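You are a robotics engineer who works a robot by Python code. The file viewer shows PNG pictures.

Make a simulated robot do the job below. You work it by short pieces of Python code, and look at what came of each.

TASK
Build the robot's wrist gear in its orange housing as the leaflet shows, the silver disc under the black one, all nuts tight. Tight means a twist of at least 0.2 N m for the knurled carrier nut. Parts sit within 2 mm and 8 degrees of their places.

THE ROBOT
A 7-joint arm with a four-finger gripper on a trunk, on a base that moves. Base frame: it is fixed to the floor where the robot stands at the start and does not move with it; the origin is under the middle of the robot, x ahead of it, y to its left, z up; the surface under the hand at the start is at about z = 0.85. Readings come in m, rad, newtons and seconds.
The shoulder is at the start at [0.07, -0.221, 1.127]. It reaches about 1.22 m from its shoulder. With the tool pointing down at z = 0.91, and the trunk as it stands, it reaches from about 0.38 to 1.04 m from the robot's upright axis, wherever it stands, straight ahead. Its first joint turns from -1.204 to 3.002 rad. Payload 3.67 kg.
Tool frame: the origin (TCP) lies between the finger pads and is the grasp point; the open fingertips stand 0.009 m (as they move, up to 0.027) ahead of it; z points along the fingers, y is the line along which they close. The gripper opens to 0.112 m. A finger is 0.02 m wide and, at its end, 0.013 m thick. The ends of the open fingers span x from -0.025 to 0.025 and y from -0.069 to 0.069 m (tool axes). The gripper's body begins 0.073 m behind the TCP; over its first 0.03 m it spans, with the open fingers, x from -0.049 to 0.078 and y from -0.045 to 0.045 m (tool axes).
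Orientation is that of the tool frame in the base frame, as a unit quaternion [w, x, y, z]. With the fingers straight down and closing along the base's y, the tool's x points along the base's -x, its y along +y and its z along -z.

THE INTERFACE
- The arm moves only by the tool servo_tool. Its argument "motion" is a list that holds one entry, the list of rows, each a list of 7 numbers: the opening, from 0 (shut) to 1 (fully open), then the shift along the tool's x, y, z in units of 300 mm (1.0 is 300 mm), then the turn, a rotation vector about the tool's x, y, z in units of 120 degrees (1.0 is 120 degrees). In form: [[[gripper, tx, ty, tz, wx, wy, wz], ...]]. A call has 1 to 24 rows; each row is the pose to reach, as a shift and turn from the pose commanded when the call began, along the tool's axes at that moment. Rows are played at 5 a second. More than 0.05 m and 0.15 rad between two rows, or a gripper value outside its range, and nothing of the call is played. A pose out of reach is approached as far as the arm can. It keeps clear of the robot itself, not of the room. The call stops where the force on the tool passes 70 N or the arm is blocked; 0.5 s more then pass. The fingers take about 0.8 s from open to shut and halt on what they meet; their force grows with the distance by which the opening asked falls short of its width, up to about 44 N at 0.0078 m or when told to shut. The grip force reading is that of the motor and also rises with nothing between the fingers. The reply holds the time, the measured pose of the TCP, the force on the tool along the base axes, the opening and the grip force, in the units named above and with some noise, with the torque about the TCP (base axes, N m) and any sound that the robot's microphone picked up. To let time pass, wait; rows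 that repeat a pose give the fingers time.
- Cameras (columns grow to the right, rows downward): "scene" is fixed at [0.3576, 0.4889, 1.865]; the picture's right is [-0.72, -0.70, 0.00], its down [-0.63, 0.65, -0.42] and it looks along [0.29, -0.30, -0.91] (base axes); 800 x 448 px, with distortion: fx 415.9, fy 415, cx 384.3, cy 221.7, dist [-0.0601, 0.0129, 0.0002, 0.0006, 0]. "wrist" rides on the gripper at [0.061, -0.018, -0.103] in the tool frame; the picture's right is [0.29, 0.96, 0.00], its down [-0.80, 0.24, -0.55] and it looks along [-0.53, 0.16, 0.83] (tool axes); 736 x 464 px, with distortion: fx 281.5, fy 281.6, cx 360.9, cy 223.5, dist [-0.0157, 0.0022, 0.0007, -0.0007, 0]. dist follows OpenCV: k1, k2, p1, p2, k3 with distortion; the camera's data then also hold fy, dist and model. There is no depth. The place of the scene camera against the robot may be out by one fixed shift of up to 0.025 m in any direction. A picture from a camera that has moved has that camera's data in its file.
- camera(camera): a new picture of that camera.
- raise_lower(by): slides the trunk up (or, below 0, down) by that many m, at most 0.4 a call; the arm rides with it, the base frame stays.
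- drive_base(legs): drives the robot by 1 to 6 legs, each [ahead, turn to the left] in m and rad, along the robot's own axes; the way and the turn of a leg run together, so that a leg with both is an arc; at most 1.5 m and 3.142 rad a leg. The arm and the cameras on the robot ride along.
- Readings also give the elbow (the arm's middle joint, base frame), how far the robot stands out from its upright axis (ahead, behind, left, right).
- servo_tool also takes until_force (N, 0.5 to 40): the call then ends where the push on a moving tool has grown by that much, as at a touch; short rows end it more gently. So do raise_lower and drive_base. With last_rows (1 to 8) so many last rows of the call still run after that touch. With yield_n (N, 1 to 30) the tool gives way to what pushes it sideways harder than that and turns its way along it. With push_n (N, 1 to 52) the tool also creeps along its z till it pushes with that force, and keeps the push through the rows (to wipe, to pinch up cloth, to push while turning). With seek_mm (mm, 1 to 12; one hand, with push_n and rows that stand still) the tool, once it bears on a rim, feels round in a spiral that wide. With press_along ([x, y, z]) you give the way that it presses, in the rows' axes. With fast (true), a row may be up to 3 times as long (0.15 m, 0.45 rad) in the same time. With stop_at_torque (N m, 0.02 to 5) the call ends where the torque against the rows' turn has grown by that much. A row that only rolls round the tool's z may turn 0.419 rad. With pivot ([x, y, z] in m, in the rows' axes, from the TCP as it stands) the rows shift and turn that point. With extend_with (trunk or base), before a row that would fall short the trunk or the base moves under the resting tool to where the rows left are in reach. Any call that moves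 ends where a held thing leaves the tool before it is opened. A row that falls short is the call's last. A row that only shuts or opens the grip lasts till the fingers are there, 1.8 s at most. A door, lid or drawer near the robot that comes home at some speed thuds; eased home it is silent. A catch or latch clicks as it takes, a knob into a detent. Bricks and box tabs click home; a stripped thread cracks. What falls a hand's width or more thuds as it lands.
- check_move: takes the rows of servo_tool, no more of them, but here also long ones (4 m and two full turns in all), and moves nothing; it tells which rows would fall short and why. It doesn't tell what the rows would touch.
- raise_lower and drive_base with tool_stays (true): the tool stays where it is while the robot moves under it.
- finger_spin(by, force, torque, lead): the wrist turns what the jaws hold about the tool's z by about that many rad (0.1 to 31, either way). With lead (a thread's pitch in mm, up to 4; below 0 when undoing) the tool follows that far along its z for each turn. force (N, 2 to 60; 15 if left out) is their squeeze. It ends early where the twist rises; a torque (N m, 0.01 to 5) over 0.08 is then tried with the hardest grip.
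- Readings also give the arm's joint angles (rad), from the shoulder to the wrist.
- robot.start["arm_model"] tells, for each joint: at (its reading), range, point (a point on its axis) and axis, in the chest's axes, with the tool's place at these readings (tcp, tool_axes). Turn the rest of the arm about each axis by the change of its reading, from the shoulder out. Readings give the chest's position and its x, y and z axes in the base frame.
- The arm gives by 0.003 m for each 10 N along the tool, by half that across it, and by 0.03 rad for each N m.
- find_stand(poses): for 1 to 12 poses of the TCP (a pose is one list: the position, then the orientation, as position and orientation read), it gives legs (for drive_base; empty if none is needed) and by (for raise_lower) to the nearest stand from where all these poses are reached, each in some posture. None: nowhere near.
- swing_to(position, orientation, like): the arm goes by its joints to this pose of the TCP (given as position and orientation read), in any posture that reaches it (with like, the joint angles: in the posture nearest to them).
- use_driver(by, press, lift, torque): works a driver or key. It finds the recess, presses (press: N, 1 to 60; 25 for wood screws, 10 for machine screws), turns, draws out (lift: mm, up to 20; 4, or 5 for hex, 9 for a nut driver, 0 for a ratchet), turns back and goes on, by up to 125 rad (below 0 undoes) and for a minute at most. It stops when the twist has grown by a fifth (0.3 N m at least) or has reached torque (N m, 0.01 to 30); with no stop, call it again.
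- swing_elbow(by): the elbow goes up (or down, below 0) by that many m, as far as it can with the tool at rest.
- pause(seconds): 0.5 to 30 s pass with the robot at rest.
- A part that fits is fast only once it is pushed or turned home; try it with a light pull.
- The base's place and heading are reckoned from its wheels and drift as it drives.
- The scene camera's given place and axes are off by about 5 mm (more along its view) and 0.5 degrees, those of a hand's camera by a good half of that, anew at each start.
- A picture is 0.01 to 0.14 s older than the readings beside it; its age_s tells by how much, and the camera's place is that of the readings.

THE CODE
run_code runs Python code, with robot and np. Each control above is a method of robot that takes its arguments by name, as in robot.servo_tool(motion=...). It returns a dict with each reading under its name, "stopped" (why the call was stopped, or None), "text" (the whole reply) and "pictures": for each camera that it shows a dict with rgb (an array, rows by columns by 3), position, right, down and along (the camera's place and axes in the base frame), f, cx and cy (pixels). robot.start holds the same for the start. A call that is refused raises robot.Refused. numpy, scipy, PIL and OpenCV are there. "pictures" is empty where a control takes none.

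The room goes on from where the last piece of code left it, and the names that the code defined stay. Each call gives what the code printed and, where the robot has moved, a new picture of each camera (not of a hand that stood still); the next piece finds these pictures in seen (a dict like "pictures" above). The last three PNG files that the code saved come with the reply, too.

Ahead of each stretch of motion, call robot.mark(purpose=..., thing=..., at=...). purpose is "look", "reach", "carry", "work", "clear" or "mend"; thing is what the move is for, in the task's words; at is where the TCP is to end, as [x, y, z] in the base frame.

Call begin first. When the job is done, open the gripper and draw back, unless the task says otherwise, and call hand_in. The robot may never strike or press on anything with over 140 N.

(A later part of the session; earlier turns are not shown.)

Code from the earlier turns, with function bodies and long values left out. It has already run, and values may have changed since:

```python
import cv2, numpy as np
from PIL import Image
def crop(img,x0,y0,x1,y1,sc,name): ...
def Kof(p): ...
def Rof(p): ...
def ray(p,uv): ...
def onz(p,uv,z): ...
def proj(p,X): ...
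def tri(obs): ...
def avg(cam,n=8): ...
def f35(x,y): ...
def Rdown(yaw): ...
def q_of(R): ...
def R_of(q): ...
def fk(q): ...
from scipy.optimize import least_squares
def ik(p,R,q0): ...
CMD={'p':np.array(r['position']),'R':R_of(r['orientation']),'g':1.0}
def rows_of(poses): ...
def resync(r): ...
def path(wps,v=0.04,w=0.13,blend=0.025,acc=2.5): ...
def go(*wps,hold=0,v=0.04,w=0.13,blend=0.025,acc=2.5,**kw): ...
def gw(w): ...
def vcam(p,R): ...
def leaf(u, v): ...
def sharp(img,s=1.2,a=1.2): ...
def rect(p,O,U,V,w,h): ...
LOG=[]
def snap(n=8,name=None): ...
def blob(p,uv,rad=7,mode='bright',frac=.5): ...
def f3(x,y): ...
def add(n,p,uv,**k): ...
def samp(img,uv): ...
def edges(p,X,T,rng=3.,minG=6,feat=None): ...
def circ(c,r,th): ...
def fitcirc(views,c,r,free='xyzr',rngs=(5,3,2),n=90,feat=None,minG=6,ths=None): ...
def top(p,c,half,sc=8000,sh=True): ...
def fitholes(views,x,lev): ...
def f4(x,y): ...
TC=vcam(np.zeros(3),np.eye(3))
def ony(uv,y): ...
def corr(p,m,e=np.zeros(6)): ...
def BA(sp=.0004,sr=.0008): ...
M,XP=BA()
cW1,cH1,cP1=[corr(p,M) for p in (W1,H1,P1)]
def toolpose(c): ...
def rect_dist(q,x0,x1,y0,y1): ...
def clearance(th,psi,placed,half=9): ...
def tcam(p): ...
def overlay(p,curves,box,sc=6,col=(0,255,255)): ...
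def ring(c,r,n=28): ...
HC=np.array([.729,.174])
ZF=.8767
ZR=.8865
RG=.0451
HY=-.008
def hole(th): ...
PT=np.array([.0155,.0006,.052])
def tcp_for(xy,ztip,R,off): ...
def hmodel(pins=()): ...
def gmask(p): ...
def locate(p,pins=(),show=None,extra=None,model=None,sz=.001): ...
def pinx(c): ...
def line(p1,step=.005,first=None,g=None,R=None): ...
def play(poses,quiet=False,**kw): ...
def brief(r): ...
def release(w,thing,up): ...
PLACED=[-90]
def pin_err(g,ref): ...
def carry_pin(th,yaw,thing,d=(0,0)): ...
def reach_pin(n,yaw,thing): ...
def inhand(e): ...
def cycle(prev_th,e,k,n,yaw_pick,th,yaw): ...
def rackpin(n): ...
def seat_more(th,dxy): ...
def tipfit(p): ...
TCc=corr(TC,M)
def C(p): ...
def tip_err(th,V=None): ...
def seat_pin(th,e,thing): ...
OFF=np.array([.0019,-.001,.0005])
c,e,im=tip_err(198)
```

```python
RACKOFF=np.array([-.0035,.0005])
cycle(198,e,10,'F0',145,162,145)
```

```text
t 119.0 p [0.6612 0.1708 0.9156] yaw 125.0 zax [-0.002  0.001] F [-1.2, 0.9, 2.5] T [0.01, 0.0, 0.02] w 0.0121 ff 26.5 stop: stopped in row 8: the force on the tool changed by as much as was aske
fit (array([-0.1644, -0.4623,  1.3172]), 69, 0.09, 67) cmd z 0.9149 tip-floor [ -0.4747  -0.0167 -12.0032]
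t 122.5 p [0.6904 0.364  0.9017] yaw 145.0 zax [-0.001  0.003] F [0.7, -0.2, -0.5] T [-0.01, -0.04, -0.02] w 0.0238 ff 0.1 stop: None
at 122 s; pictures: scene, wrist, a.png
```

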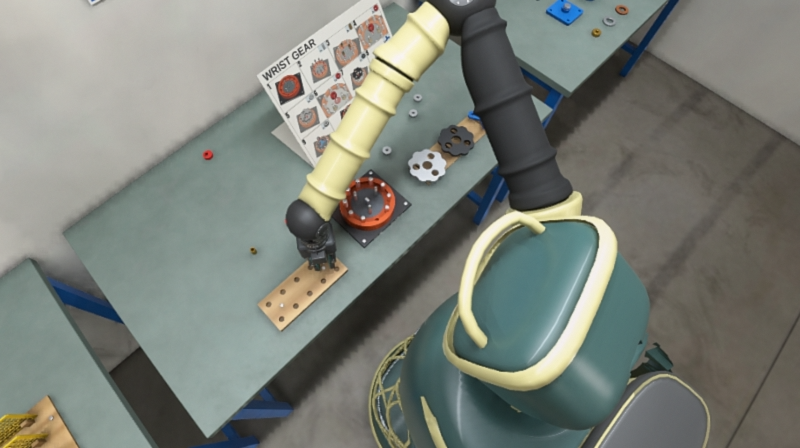

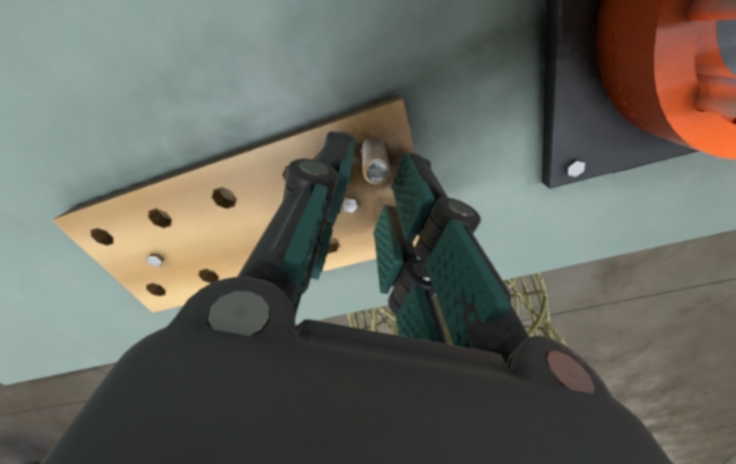

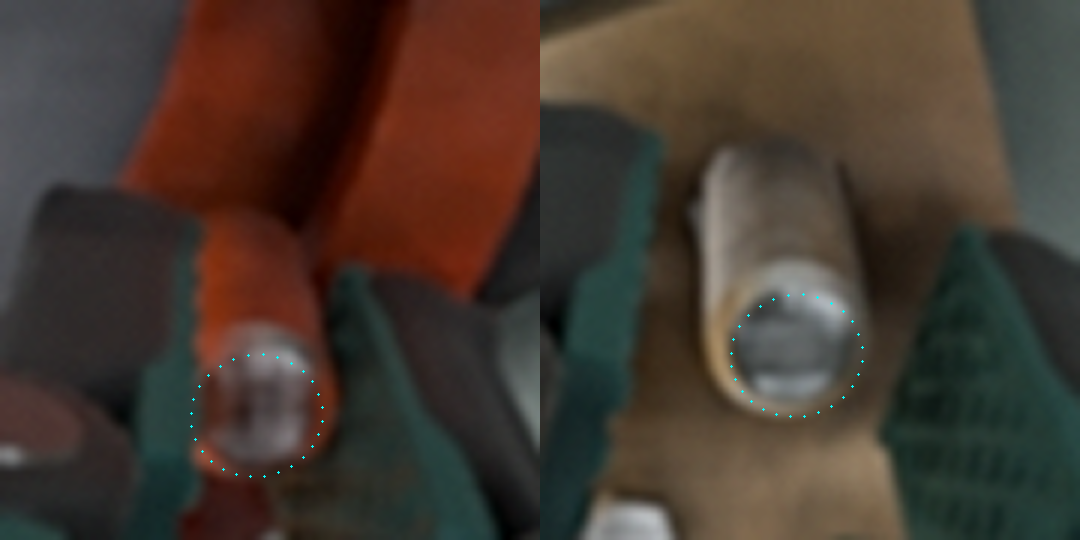

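```python
c,e,im2=carry_pin(162,147,'ring pin 10')
c,e,im=tip_err(162);Image.fromarray(im).save('a.png')
```

```text
t 126.6 p [0.6578 0.2021 0.9447] yaw 146.8 zax [-0.004  0.001] F [0.9, 0.0, 0.1] T [-0.03, 0.02, 0.03] w 0.0122 ff 26.4 stop: None
fit (array([0.3536, 0.2516, 1.4254]), 61, 0.07, 61) tool-cmd [ 2.2536 -0.7484  1.9254] tip-hole [0.2735 0.4165 6.8779] in hand (array([ 5.2404, -1.7416]), 0.6265218257904053)
fit (array([0.3536, 0.2516, 1.4254]), 61, 0.07, 61) tool-cmd [ 2.2536 -0.7484  1.9254] in hand 1.0 tip-hole [ 1.0827 -0.1134  6.875 ]
at 127 s; pictures: scene, wrist, a.png
```

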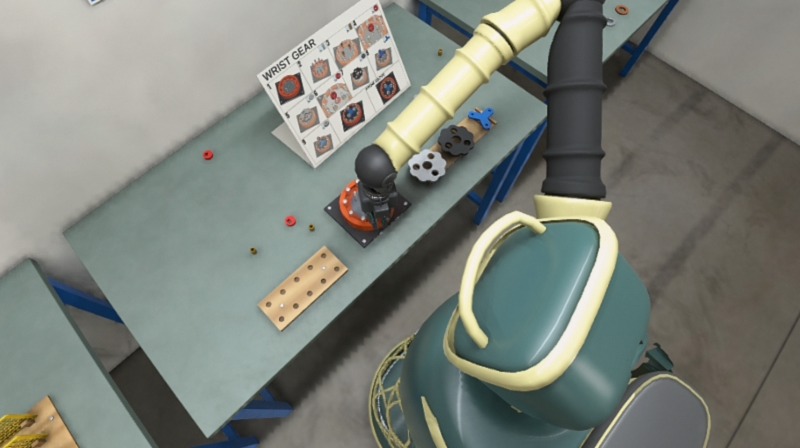

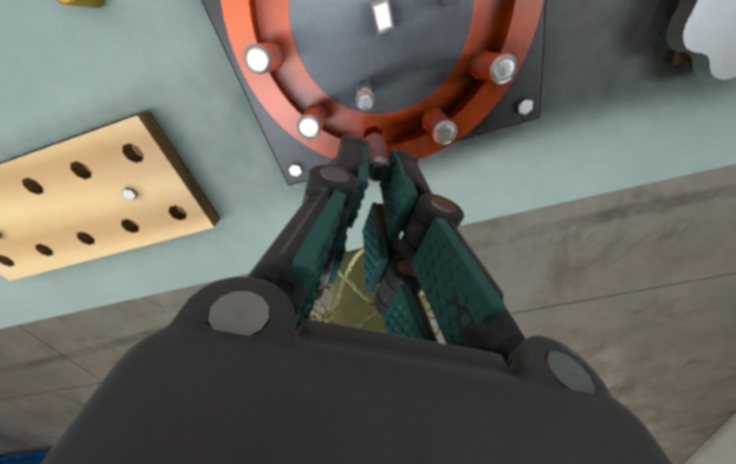

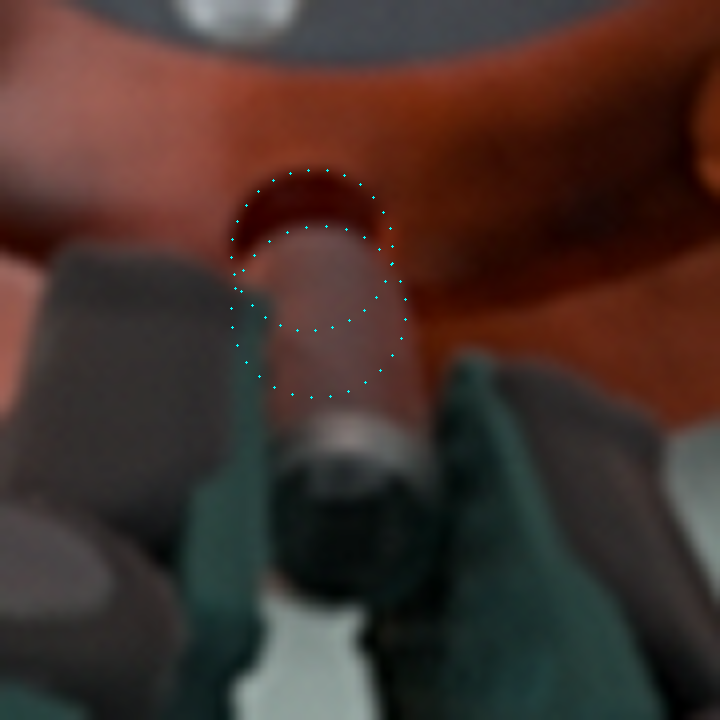

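```python
ok,im0=seat_pin(162,e,'ring pin 10');print(ok,PLACED)
OFF_NOW=OFF.copy()
LV=[]
for i,p in enumerate(LOG):
    if np.linalg.norm(p['cp'][:2]-HC)<.1:
        yaw=np.degrees(np.arctan2(-p['cR'][1,0],-p['cR'][0,0]))
        OFF=np.array([0,0,.0008])+np.clip(yaw/120,0,1)*np.array([.002,-.001,0])
        c=locate(p,pins=range(18,378,36) if i>2 else ());c['i']=i;LV.append(c)
        print(i,p['cp'],round(yaw),c['fit'],(toolpose(c)[0]-p['cp'])*1000)
OFF=OFF_NOW
```

```text
t 128.8 p [0.6574 0.2019 0.9188] yaw 146.8 zax [-0.003  0.003] F [0.2, 0.5, 1.8] T [-0.02, -0.02, -0.01] w 0.0122 ff 26.1 stop: stopped in row 8: the force on the tool changed by as much as was aske
fit (array([ 0.4419, -0.149 , -0.2006]), 43, 0.07, 41) cmd z 0.9181 tip-floor [ -0.6896   0.2057 -10.3534]
False [-90, -54, -18, 18, 54, 90, 126, 234, 198]
0 [0.71  0.17  0.965] 0 (array([-1.5011, -0.1502,  0.7   ]), 276, 0.08, 263) [-1.5011 -0.1502  1.5   ]
5 [0.738  0.1034 0.944 ] -50 (array([0.1425, 0.6457, 0.517 ]), 124, 0.07, 124) [0.1425 0.6457 1.317 ]
6 [0.738  0.1028 0.9157] -50 (array([ 0.1889,  0.584 , -0.2328]), 119, 0.09, 119) [0.1889 0.584  0.5672]
7 [0.7382 0.1026 0.917 ] -50 (array([ 0.0353,  0.658 , -1.5206]), 116, 0.09, 117) [ 0.0353  0.658  -0.7206]
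9 [0.7783 0.1254 0.943 ] 0 (array([-0.6071,  0.1169,  0.5637]), 141, 0.06, 141) [-0.6071  0.1169  1.3637]
10 [0.779  0.1259 0.9154] 0 (array([-0.3616,  0.231 ,  0.0546]), 121, 0.08, 121) [-0.3616  0.231   0.8546]
12 [0.8003 0.1548 0.943 ] 0 (array([ 0.5062,  0.3297, -0.2234]), 103, 0.07, 102) [0.5062 0.3297 0.5766]
13 [0.7994 0.1546 0.9158] 0 (array([ 0.2135,  0.7175, -0.1121]), 94, 0.06, 93) [0.2135 0.7175 0.6879]
15 [0.8    0.1928 0.943 ] 8 (array([-0.5748,  0.5006, -0.0903]), 98, 0.08, 97) [-0.4415  0.4339  0.7097]
16 [0.7995 0.1924 0.9159] 8 (array([-0.0683,  0.3351, -0.3347]), 86, 0.07, 87) [0.065  0.2684 0.4653]
18 [0.7762 0.2297 0.943 ] 38 (array([-0.119 , -0.7924, -1.3476]), 95, 0.08, 96) [ 0.5143 -1.1091 -0.5476]
19 [0.7757 0.2309 0.9155] 38 (array([ 0.3086, -0.5082,  0.8819]), 85, 0.1, 84) [ 0.9419 -0.8249  1.6819]
21 [0.7327 0.2475 0.9437] 80 (array([ 0.1767, -0.4614,  2.0539]), 61, 0.09, 61) [ 1.5101 -1.1281  2.8539]
22 [0.7312 0.2476 0.917 ] 80 (array([ 0.4625, -0.632 , -0.0359]), 57, 0.08, 56) [ 1.7958 -1.2986  0.7641]
24 [0.6894 0.237  0.9425] 110 (array([-0.5912,  0.1124, -0.6071]), 64, 0.07, 63) [ 1.2421 -0.8042  0.1929]
25 [0.6893 0.2361 0.9247] 110 (array([-0.2882, -0.196 , -0.3126]), 56, 0.06, 57) [ 1.5451 -1.1127  0.4874]
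26 [0.6889 0.2366 0.916 ] 110 (array([ 0.0349, -0.33  , -0.1387]), 51, 0.06, 52) [ 1.8682 -1.2467  0.6613]
28 [0.6859 0.1416 0.9432] 120 (array([ 0.1551, -0.1255, -0.4717]), 114, 0.12, 102) [ 2.1551 -1.1255  0.3283]
29 [0.6859 0.14   0.9149] 120 (array([-0.222 ,  0.3708,  0.309 ]), 107, 0.11, 91) [ 1.778  -0.6292  1.109 ]
31 [0.6631 0.1705 0.9435] 125 (array([ 0.3539, -0.4819,  1.1227]), 96, 0.1, 91) [ 2.3539 -1.4819  1.9227]
32 [0.6627 0.1708 0.9149] 125 (array([-0.265 , -0.4616,  1.0159]), 69, 0.08, 67) [ 1.735  -1.4616  1.8159]
34 [0.6591 0.2024 0.9435] 147 (array([0.2606, 0.2553, 1.1279]), 57, 0.07, 58) [ 2.2606 -0.7447  1.9279]
35 [0.658  0.2025 0.9181] 147 (array([ 0.3338, -0.1585, -0.4829]), 42, 0.06, 40) [ 2.3338 -1.1585  0.3171]
at 129 s; pictures: scene, wrist
```

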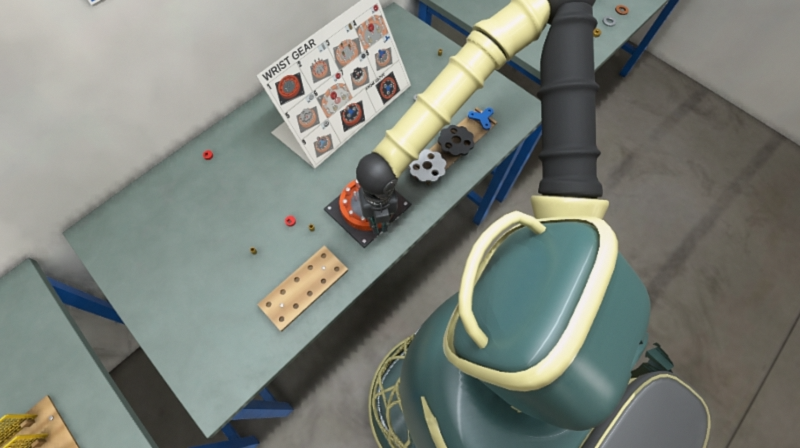

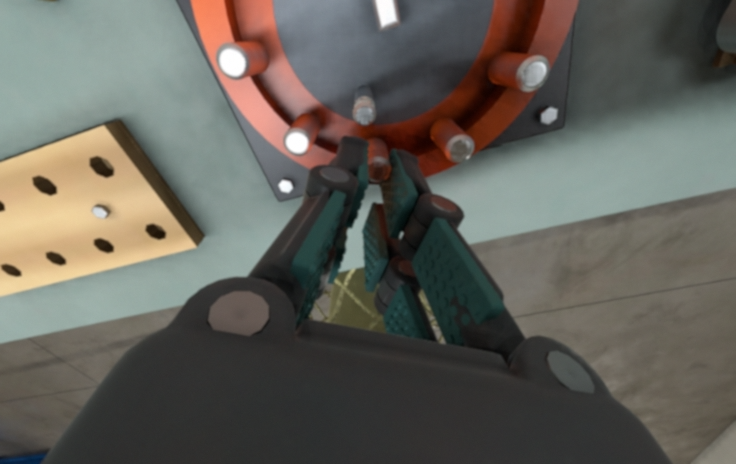

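```python
PLACED.append(162)
L={c['i']:c for c in LV}
def yel(im): return (im[...,0]+im[...,1])/2-im[...,2]
def tiles(views,X,half=20,sc=8,curves=None):
    ims=[]
    for c in views:
        u=proj(c,X).round().astype(int);pad=dict(c);
        x0=int(np.clip(u[0]-half,0,736-2*half));y0=int(np.clip(u[1]-half,0,464-2*half))
        ims.append(overlay(c,curves or [np.array([X])],(x0,y0,x0+2*half,y0+2*half),sc))
    return np.hstack(ims)
b1,_=tri([(L[9],(597,236)),(L[12],(589,202.5)),(L[15],(529,212.5)),(L[24],(173,173.5)),(L[25],(156,185.5))]);print(b1,_)
b2,_=tri([(L[9],(675.5,315.5)),(L[12],(674.5,295)),(L[15],(600.5,311.5)),(L[24],(52,266)),(L[25],(33,281))]);print(b2,_)
c1,_=tri([(L[9],(569,283)),(L[12],(559,258.5)),(L[24],(84,150)),(L[25],(62,160))]);print(c1,_)
vs=[L[i] for i in (9,12,15,24,25)]
Image.fromarray(np.vstack([tiles(vs,b1,curves=[ring(b1,.007),ring([b1[0],b1[1],.848],.007)]),tiles(vs,b2,curves=[ring(b2,.007),ring([b2[0],b2[1],.848],.007)]),tiles(vs,c1,32,5,curves=[ring(c1,.013),ring([c1[0],c1[1],.848],.013)])])).save('a.png')
for n,o in {'R':[(0,(309.6,189.3)),(5,(424,132.5)),(6,(440.8,154.5)),(9,(437.5,101.5)),(28,(301,133.5))],'F':[(0,(371.3,243.5)),(5,(548.5,127)),(9,(500,189)),(12,(470,126.5)),(28,(191,159.5))],'N':[(9,(577,69)),(21,(462.5,75)),(31,(284.5,162))],'shaft':[(0,(360.8,187)),(5,(474,82.5)),(9,(484.5,111)),(12,(452,41)),(28,(273.5,160.5)),(31,(275.5,83))]}.items():
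    X,res=tri([(L[i],np.array(u)) for i,u in o]);print(n,X,(X[:2]-HC)*1000,res)
```

```text
[0.7894 0.3269 0.8645] [array([ 0.9, -0.1]), array([-0.6,  0.7]), array([-0.5, -0.4]), array([-0.5, -0. ]), array([0.9, 0.4])]
[0.8484 0.4766 0.8657] [array([0.5, 0.5]), array([-0.6,  0.3]), array([0.5, 0.5]), array([ 1.1, -0.4]), array([ 0.9, -0.3])]
[0.8478 0.353  0.8547] [array([-0.1,  0.2]), array([0.1, 0.9]), array([ 1.1, -0.2]), array([0.9, 0.3])]
R [0.7287 0.1421 0.9189] [ -0.2747 -31.9163] [array([0.1, 0.8]), array([ 0.2, -0.2]), array([-0.1, -0.8]), array([-1.3, -0.4]), array([0. , 0.5])]
F [0.7572 0.1901 0.9187] [28.1986 16.1146] [array([0.7, 0.8]), array([-0.7, -0.1]), array([-0.9, -1. ]), array([-1. , -0.1]), array([-1. ,  0.9])]
N [0.7012 0.1901 0.9206] [-27.7696  16.0846] [array([-0.7, -0.1]), array([ 0.1, -0.3]), array([-0.5,  0.5])]
shaft [0.7286 0.1741 0.896 ] [-0.416   0.0773] [array([ 0.4, -0.6]), array([0.1, 0.2]), array([-0.9,  0.6]), array([-0.7, -0.4]), array([-1.6,  1.3]), array([ 1.3, -0.4])]
at 129 s; pictures: a.png
```

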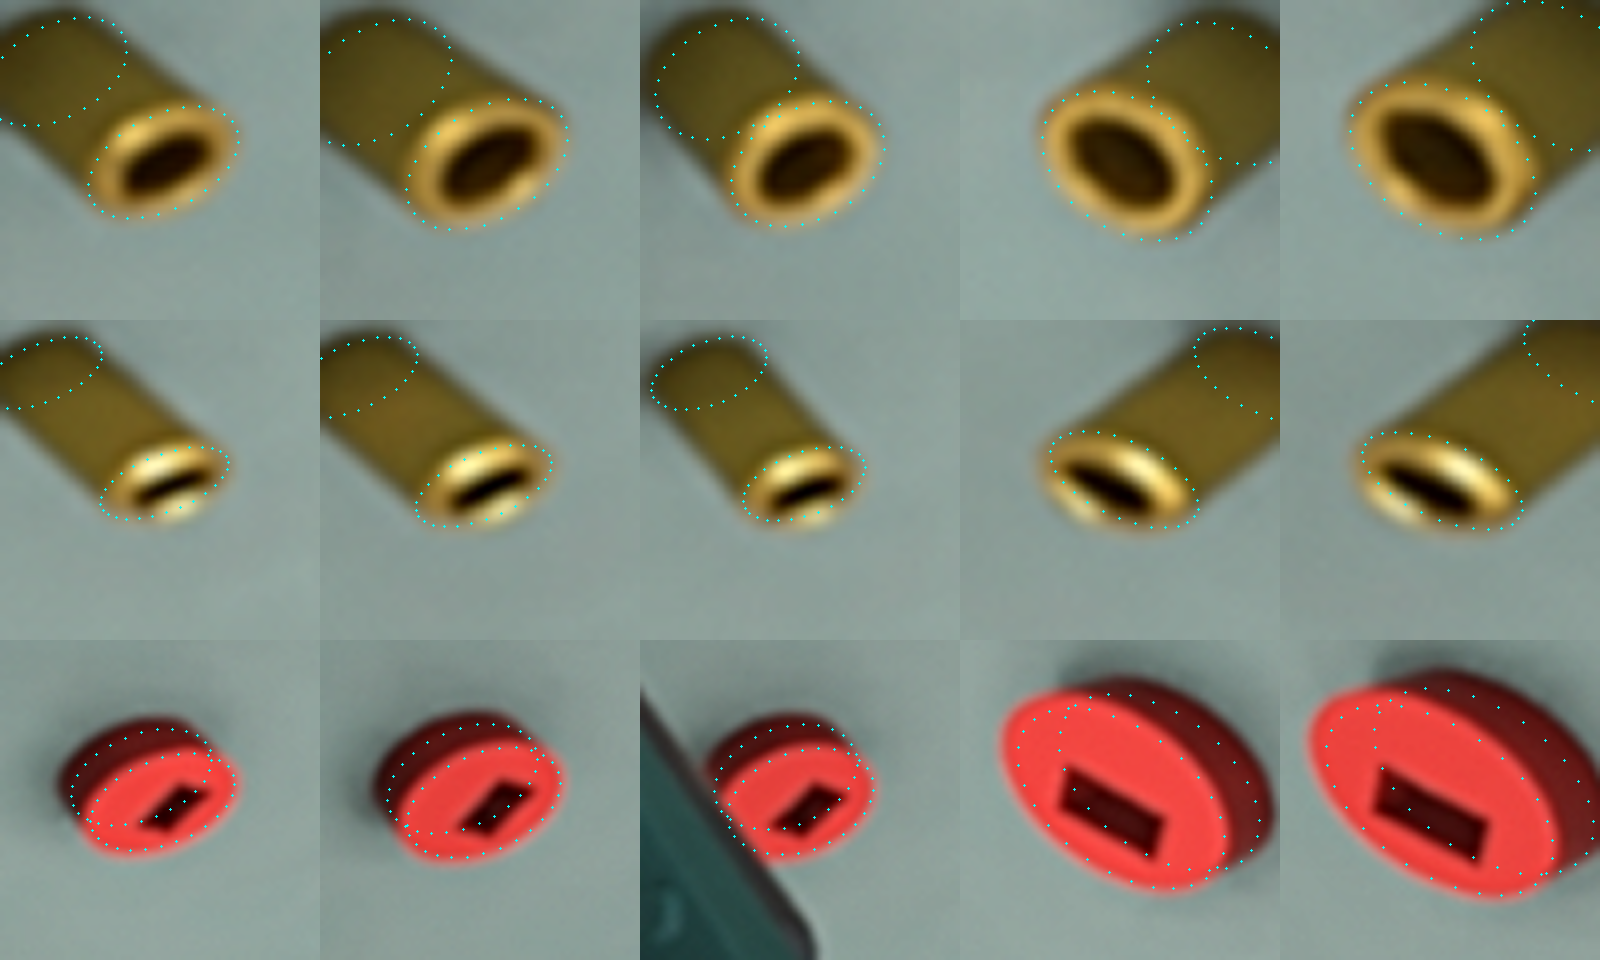

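```python
STA={'R':-90,'F':30,'N':150}
def stud(n): a=np.radians(STA[n])+HY;return HC+.0322*np.array([np.cos(a),np.sin(a)])
def clr(xy,psi,half,obst,x0=-9,x1=41,tk=15):
    c,s=np.cos(np.radians(psi)),np.sin(np.radians(psi));Rm=np.array([[c,s],[-s,c]])
    return min(rect_dist(Rm@(o-xy)*1000,x0,x1,-half-tk,half+tk)-rad for o,rad in obst)
PINO=[(hole(t),6) for t in range(18,378,36)]
for n in STA:
    print(n,[(psi,int(clr(stud(n),psi,10,PINO+[(stud(m),4) for m in STA if m!=n]))) for psi in range(STA[n]+180-40,STA[n]+180+41,10)])
release(.019,'ring pin 10',.97)
BT=np.array([.0155,.0006,.0165])   # bushing top in the tool frame
def reach_small(xy,yaw,zt,off,w,thing,via=None,zup=.972):
    R=Rdown(np.radians(yaw));t=np.r_[xy,zt]-R@off-OFF
    wps=[(np.r_[CMD['p'][:2],zup],None,None)]+(via or [])+[(np.r_[t[:2],.96],R,gw(w)),(t+[0,0,.025],R,None),(t,R,None)]
    ck=robot.check_move(motion=[rows_of([(p,CMD['R'] if Q is None else Q,CMD['g']) for p,Q,g in wps])])['text']
    assert ck.startswith('every row'),ck
    robot.mark(purpose='reach',thing=thing,at=t.tolist())
    r=go(*wps,v=.035,blend=.02,acc=3);assert not r['stopped']
    return snap(8)
OFF=np.array([.0025,-.001,.001])
g=reach_small(b1[:2],200,.865,BT,.032,'brass bushing 1')
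c=tcam(g);Image.fromarray(overlay(c,[ring(BT,.007),ring(BT+[0,0,.019],.007)],(325,110,435,210),8)).save('a.png')
```

```text
R [(50, 4), (60, 6), (70, 6), (80, 5), (90, 3), (100, 5), (110, 6), (120, 6), (130, 3)]
F [(170, 0), (180, 0), (190, 0), (200, 2), (210, 3), (220, 7), (230, 4), (240, 0), (250, -3)]
N [(290, -3), (300, 0), (310, 4), (320, 6), (330, 3), (340, 1), (350, 0), (360, 0), (370, 0)]
t 132.7 p [0.7709 0.3227 0.8814] yaw -160.0 zax [-0.008 -0.001] F [-0.6, 0.0, -0.3] T [0.0, -0.03, 0.0] w 0.0322 ff 0.1 stop: None
at 133 s; pictures: scene, wrist, a.png
```

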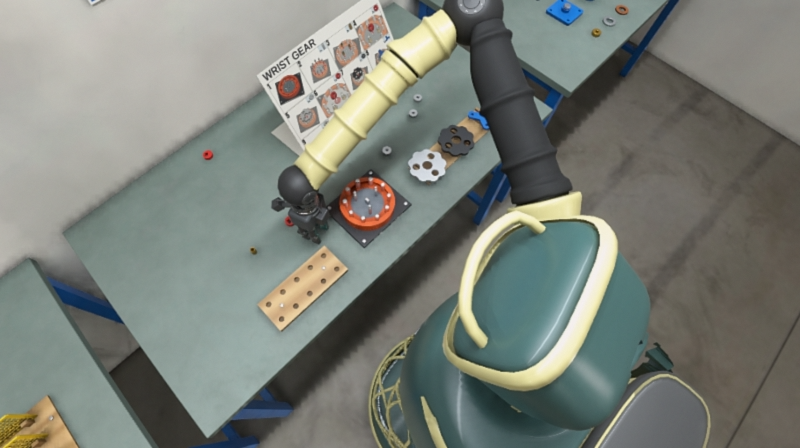

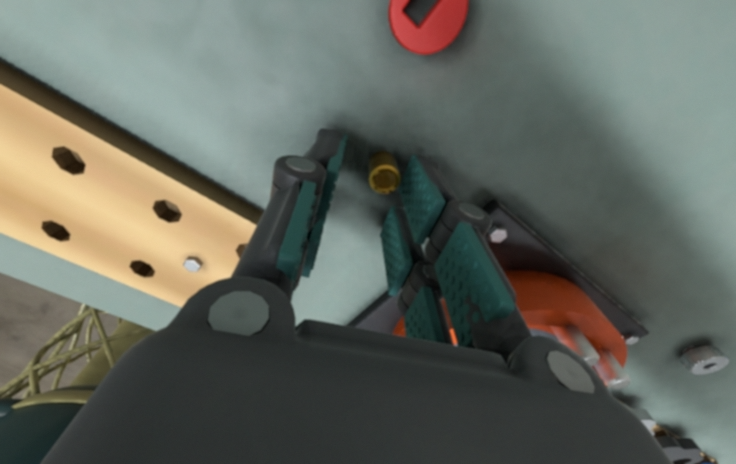

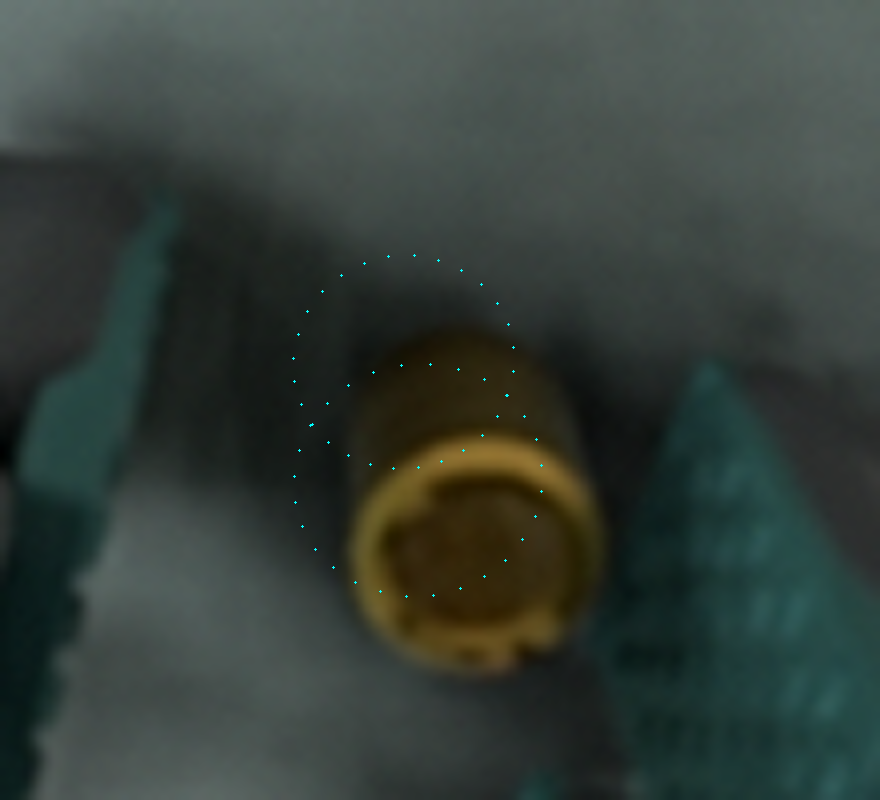

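```python
def fit_top(p,c0,r,free='xy',feat=None,ths=None,rngs=(4,3,2),minG=3):
    x,res,n=fitcirc([tcam(p)],c0,r,free=free,rngs=rngs,feat=feat,minG=minG,ths=ths);return x,res,n
t=onz(tcam(g),(384.3,178.9),BT[2]);x,res,n=fit_top(g,t,.007,'xyr',yel);print(t,x,res,n)
d=x[:2]-BT[:2]
def grip_small(d,w_mid,w_cmd,thing,lo,hi):
    p=CMD['p']+CMD['R']@np.r_[d,0];robot.mark(purpose='reach',thing=thing,at=p.tolist())
    R=CMD['R'];p0=CMD['p'];g0=CMD['g']
    rows=[(p,R,g0)] if np.linalg.norm(d)>.002 else []
    if np.linalg.norm(d)>.0005: rows+=[(p,R,gw(w_mid))]
    else: p=p0
    r=play(rows+[(p,R,gw(w_cmd))]);assert lo<r['gripper_width']<hi
def carry_to(xy,zb,yaw,off,thing,ztr=.975,via=None,zend=None):
    R=Rdown(np.radians(yaw));hov=np.r_[xy,zb]-R@off-OFF
    robot.mark(purpose='carry',thing=thing,at=np.r_[hov[:2],hov[2] if zend is None else zend].tolist())
    p=CMD['p'];R0=CMD['R']
    wps=[(p+[0,0,.03],R0,None),(np.r_[p[:2],ztr],R0,None)]+(via or [])+[(np.r_[hov[:2],max(ztr,hov[2]+.018)],R,None),(hov,R,None)]
    ck=robot.check_move(motion=[rows_of([(p,CMD['R'] if Q is None else Q,CMD['g']) for p,Q,g in wps])])['text']
    assert ck.startswith('every row'),ck
    r=go(*wps,v=.035,blend=.02,acc=3,hold=1);assert not r['stopped']
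    return snap(10)
grip_small(d,.022,.008,'brass bushing 1',.0125,.0155)
BB=BT+[0,0,.019]
V=carry_to(stud('F'),.924,218,BB,'brass bushing 1',zend=.925)
ALLP=list(range(18,378,36))
c=locate(V,pins=ALLP);tp,tR=toolpose(c);print(c['fit'],(tp-CMD['p'])*1000)
Image.fromarray(overlay(c,[tp+ring(BT,.007)@tR.T,tp+ring(BB,.007)@tR.T,ring(np.r_[stud('F'),ZF],.004),ring(np.r_[stud('F'),.919],.004),ring(np.r_[HC,ZF],RG,90)],(300,80,460,220),7)).save('a.png')
```

```text
[0.0123 0.0053 0.0165] [0.0123 0.0053 0.0165 0.0072] 0.09749519222068706 90
t 134.2 p [0.7695 0.318  0.8824] yaw -160.0 zax [-0.     0.002] F [-0.2, -0.3, 1.0] T [0.01, -0.05, 0.01] w 0.0141 ff 26.2 stop: None
    mean force: [0.1, -0.1, 0.23]
t 136.9 p [0.7399 0.1821 0.96  ] yaw -142.2 zax [-0.003 -0.003] F [0.7, -0.3, -0.2] T [-0.01, -0.01, 0.0] w 0.0141 ff 26.1 stop: None
(array([-0.2295,  2.162 , -0.4096]), 108, 0.1, 106) [2.2705 1.162  0.5904]
at 137 s; pictures: scene, wrist, a.png
```

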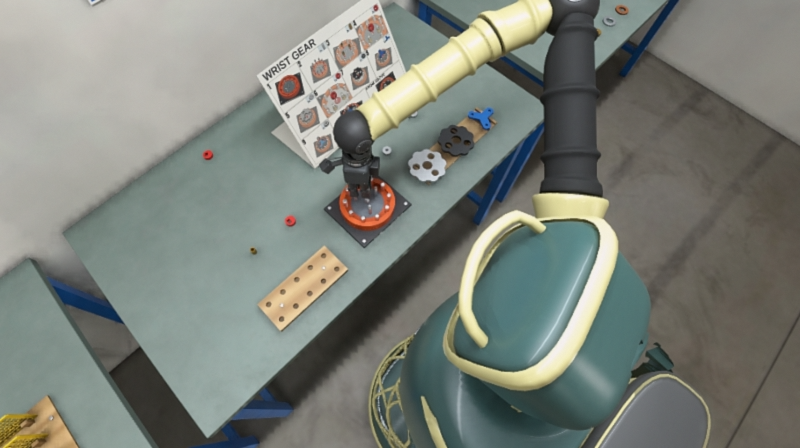

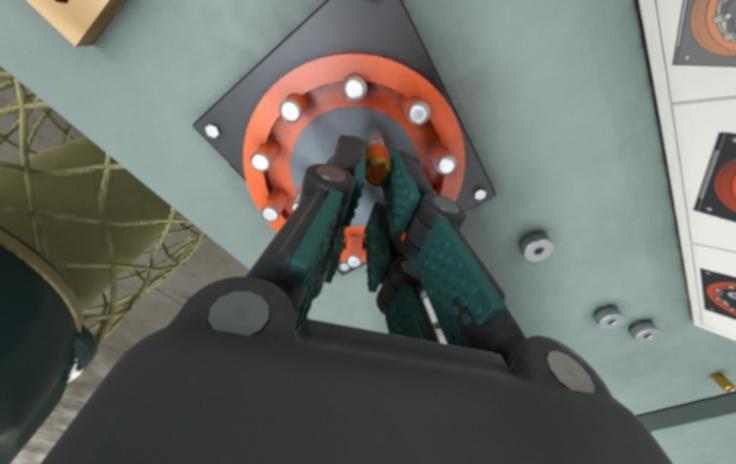

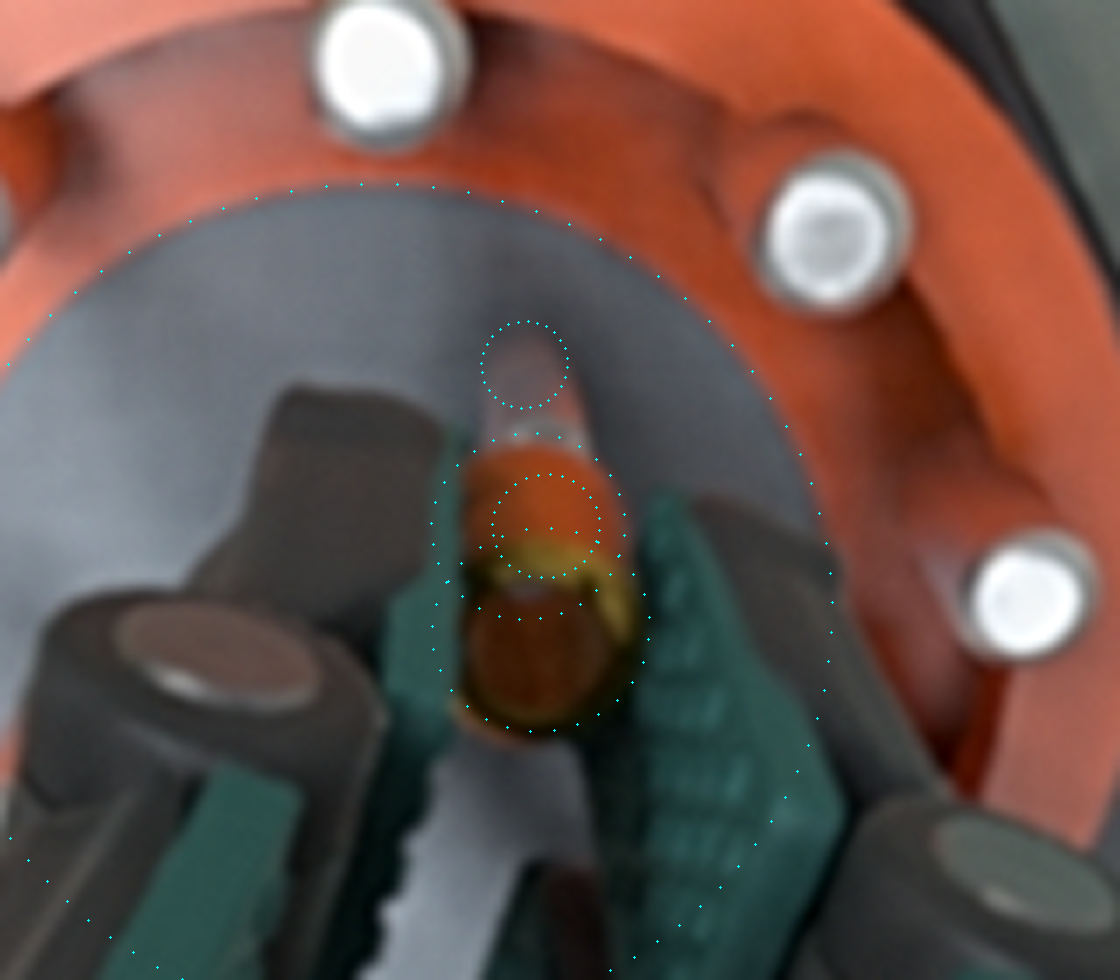

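```python
def edge_dx(p,c0,r,a0,a1,rg0=3.5):
    c=tcam(p);x=0.
    for rg in (rg0,2):
        X,T=circ(c0+[x,0,0],r,np.radians(np.linspace(a0,a1,13)));e_,n,ok=edges(c,X,T,rg,2)
        s=least_squares(lambda y:((proj(c,X+[y[0]/1000,0,0])-e_)*n).sum(1)[ok],[0.],loss='cauchy',f_scale=.3);x+=s.x[0]/1000
    return x
dx=edge_dx(V,BB-[0,0,.0005],.007,-35,25);print(dx,edge_dx(V,BT,.007,150,200))
e=tp+tR@(BB+[dx,0,0])-np.r_[stud('F'),.919];print(e*1000)
zt=.8985+.0265   # fingertips just above the shaft's top
tgt=np.r_[CMD['p'][:2]-e[:2],zt-.0006]
r=play([(np.r_[tgt[:2],CMD['p'][2]-.002],CMD['R'],CMD['g'])]+[(np.r_[tgt[:2],z],CMD['R'],CMD['g']) for z in np.linspace(CMD['p'][2]-.005,tgt[2],8)],until_force=6)
V2=snap(8);c=locate(V2,pins=ALLP);tp,tR=toolpose(c);print(c['fit'],(tp+tR@(BB+[dx,0,0])-np.r_[stud('F'),ZF])*1000)
crop(sharp(V2['rgb']),280,60,480,280,5,'a.png')
```

```text
-0.000725669218075512 -0.00044011929596610356
[-0.9511  1.6736  4.53  ]
t 138.2 p [0.7429 0.1815 0.9535] yaw -142.2 zax [-0.003 -0.003] F [-0.3, -0.1, 0.1] T [-0.04, 0.01, 0.0] w 0.0141 ff 26.1 stop: stopped in row 4: the force on the tool changed by as much as was aske
(array([ 0.1605,  2.407 , -1.1497]), 102, 0.11, 101) [ 0.3985  0.366  40.4222]
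at 138 s; pictures: scene, wrist, a.png
```

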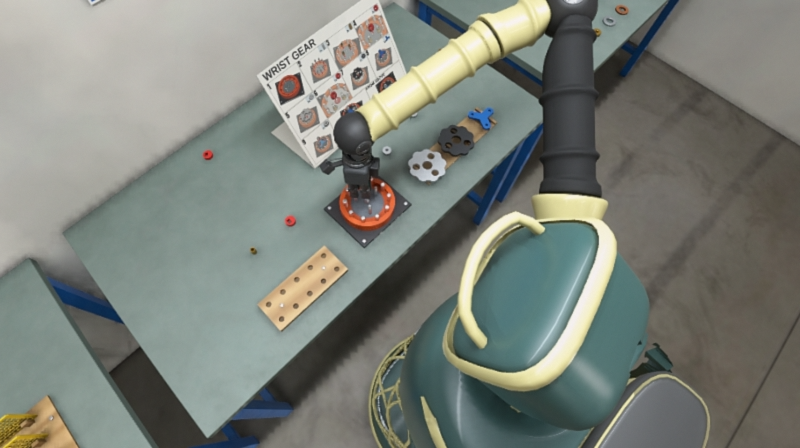

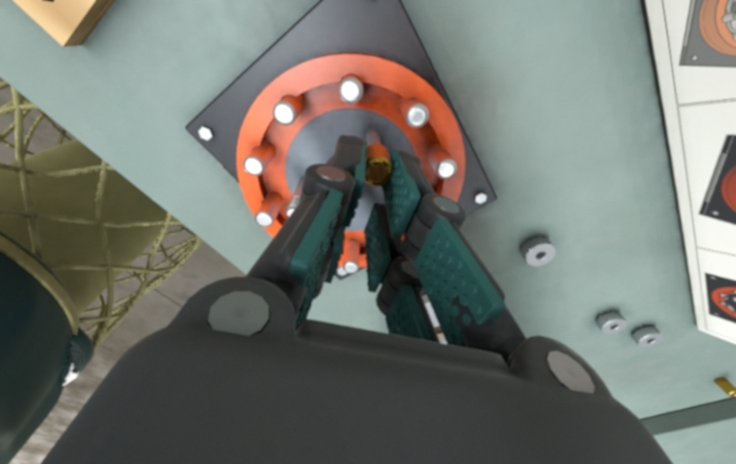

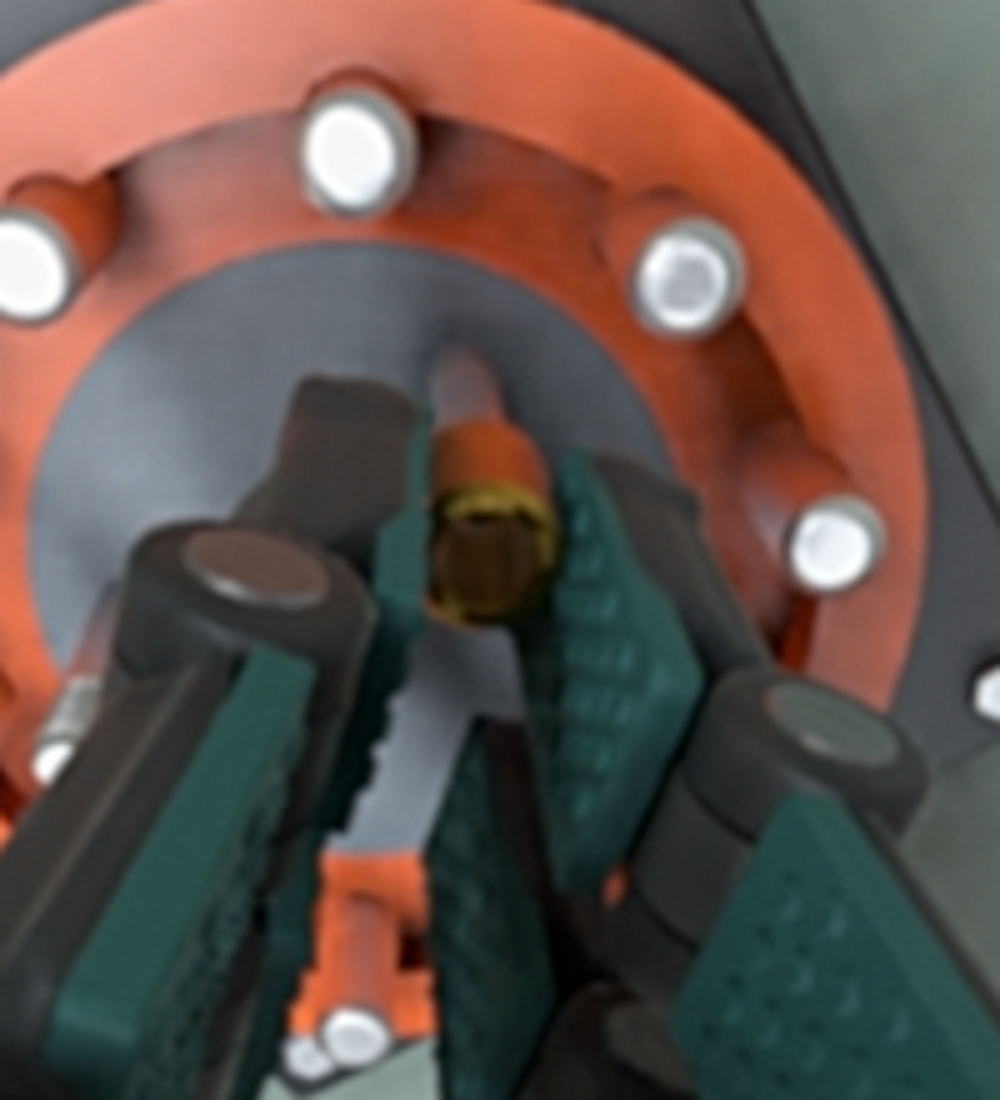

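```python
robot.mark(purpose='work',thing='brass bushing 1',at=[tgt[0],tgt[1],tgt[2]])
xy=CMD['p'][:2]-[.0005,.0005]
r=play([(np.r_[xy,CMD['p'][2]],CMD['R'],CMD['g'])]+[(np.r_[xy,z],CMD['R'],CMD['g']) for z in np.linspace(CMD['p'][2]-.002,tgt[2],9)],until_force=9)
V2=snap(8);c=locate(V2,pins=ALLP);tp,tR=toolpose(c);dx=edge_dx(V2,BB-[0,0,.0005],.007,-35,25);print(dx,c['fit'],(tp+tR@(BB+[dx,0,0])-np.r_[stud('F'),ZF])*1000)
crop(sharp(V2['rgb']),280,60,480,280,5,'a.png')
```

```text
t 140.4 p [0.7419 0.1794 0.9262] yaw -142.1 zax [-0.006 -0.002] F [-1.5, -0.8, 3.1] T [-0.07, 0.12, -0.02] w 0.0141 ff 25.5 stop: None
-0.000681306345764862 (array([0.3564, 1.9024, 0.4163]), 85, 0.15, 81) [ 0.0895 -0.7381 13.5439]
at 140 s; pictures: scene, wrist, a.png
```

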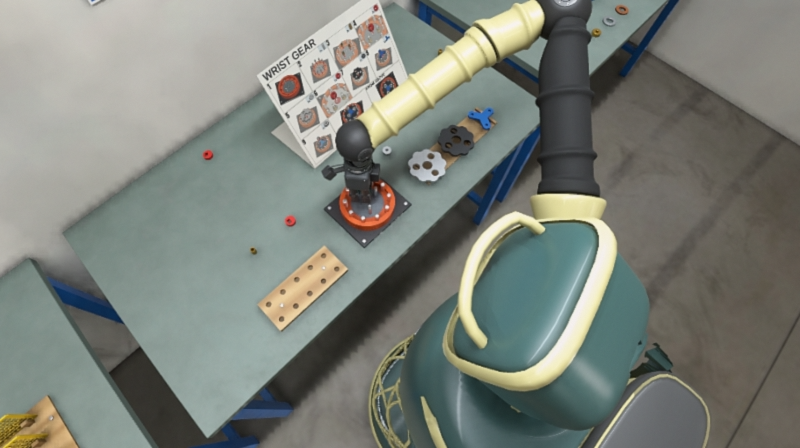

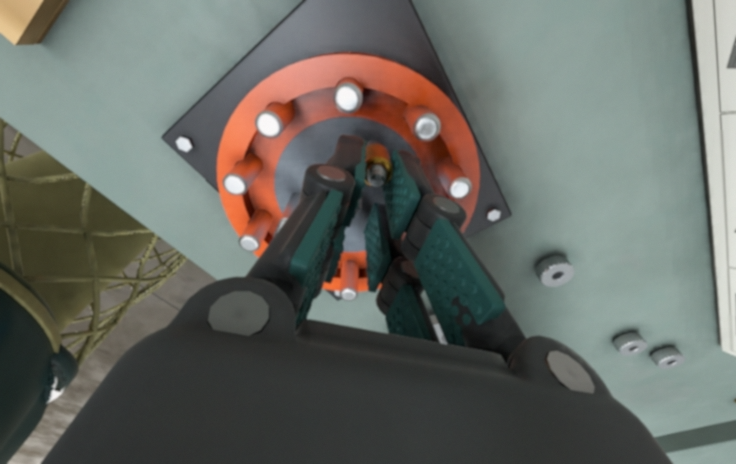

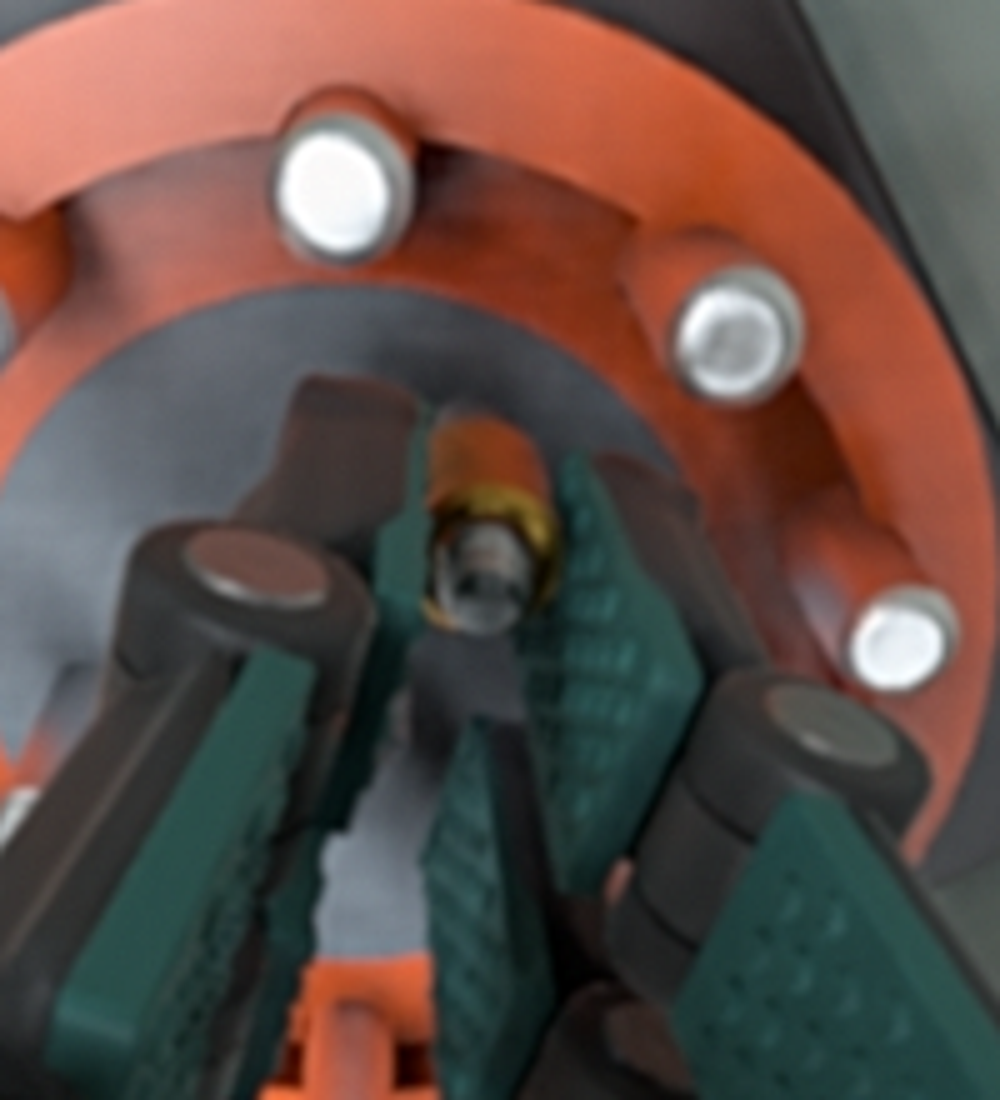

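```python
r=release(.0195,'brass bushing 1',.97);brief(r)
V2=snap(8);c=locate(V2,pins=ALLP)
Image.fromarray(overlay(c,[ring(np.r_[stud('F'),ZF+.019],.007),ring(np.r_[stud('F'),ZF],.007)],(320,105,440,215),8)).save('a.png')
```

```text
t 141.2 p [0.7415 0.1811 0.9235] yaw -142.1 zax [-0.001  0.002] F [-1.2, 2.9, 0.3] T [0.12, 0.06, -0.09] w 0.0189 ff 1.8 stop: None
    mean force: [-0.92, 1.5, 1.89]
at 141 s; pictures: scene, wrist, a.png
```

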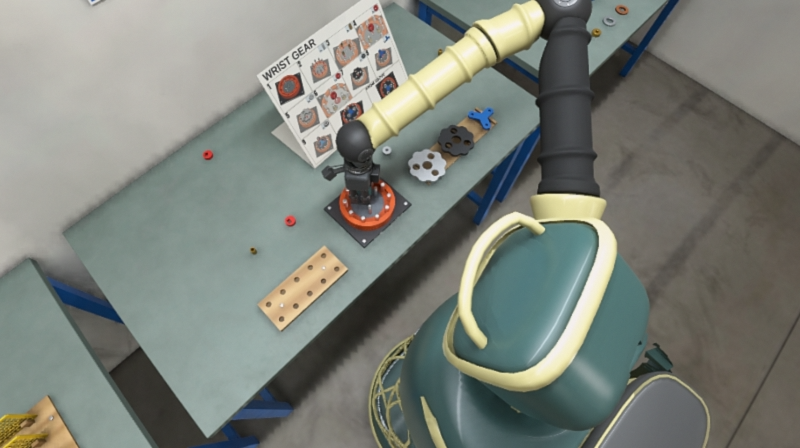

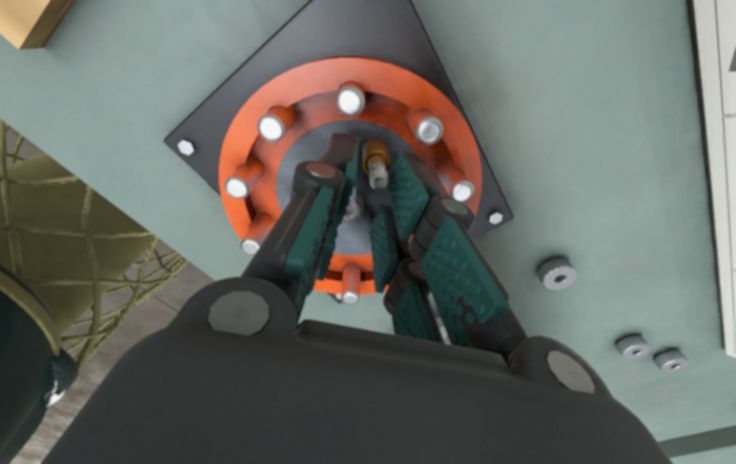

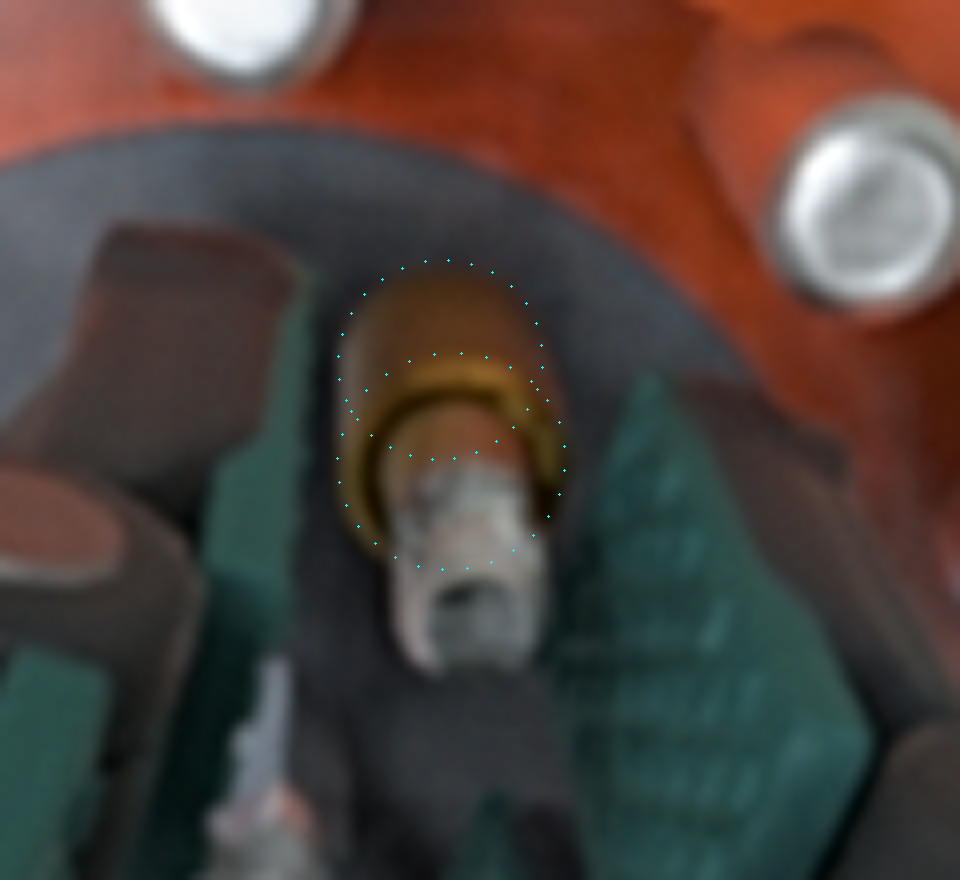

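```python
print('W1 b1',onz(cW1,(469.3,114.3),.865),'b2',onz(cW1,(538,184.3),.865),'cam',onz(cW1,(464,158.5),.855),'camfar',onz(cW1,(400.5,310),.855))
OFF=np.array([0,0,.001]);print('b2 from rack view',onz(C(LOG[17]),(147,311),.865))
def off_for(yaw): return np.array([np.interp(yaw,[-50,0,40,80,120,150,220],[.0001,0,.0007,.0016,.002,.0023,.0024]),np.interp(yaw,[-50,0,40,80,120,150,220],[.0006,.0003,-.0009,-.0012,-.0011,-.0009,.0012]),.001])
b2=np.array([.847,.474,.865])
OFF=off_for(110)
g=reach_small(b2[:2],110,.865,BT,.034,'brass bushing 2',via=[(np.r_[.79,.32,.972],Rdown(np.radians(165)),None)])
c=tcam(g);Image.fromarray(overlay(c,[ring(BT,.007),ring(BT+[0,0,.019],.007)],(325,110,435,210),8)).save('a.png')
```

```text
W1 b1 [0.7886 0.3258 0.865 ] b2 [0.8482 0.4745 0.865 ] cam [0.8472 0.3527 0.855 ] camfar [1.1848 0.3851 0.855 ]
b2 from rack view [0.8519 0.4725 0.865 ]
t 146.0 p [0.8394 0.4908 0.8819] yaw 110.1 zax [0.001 0.004] F [-0.4, 0.6, -0.3] T [-0.01, -0.04, 0.0] w 0.0343 ff 0.1 stop: None
at 146 s; pictures: scene, wrist, a.png
```

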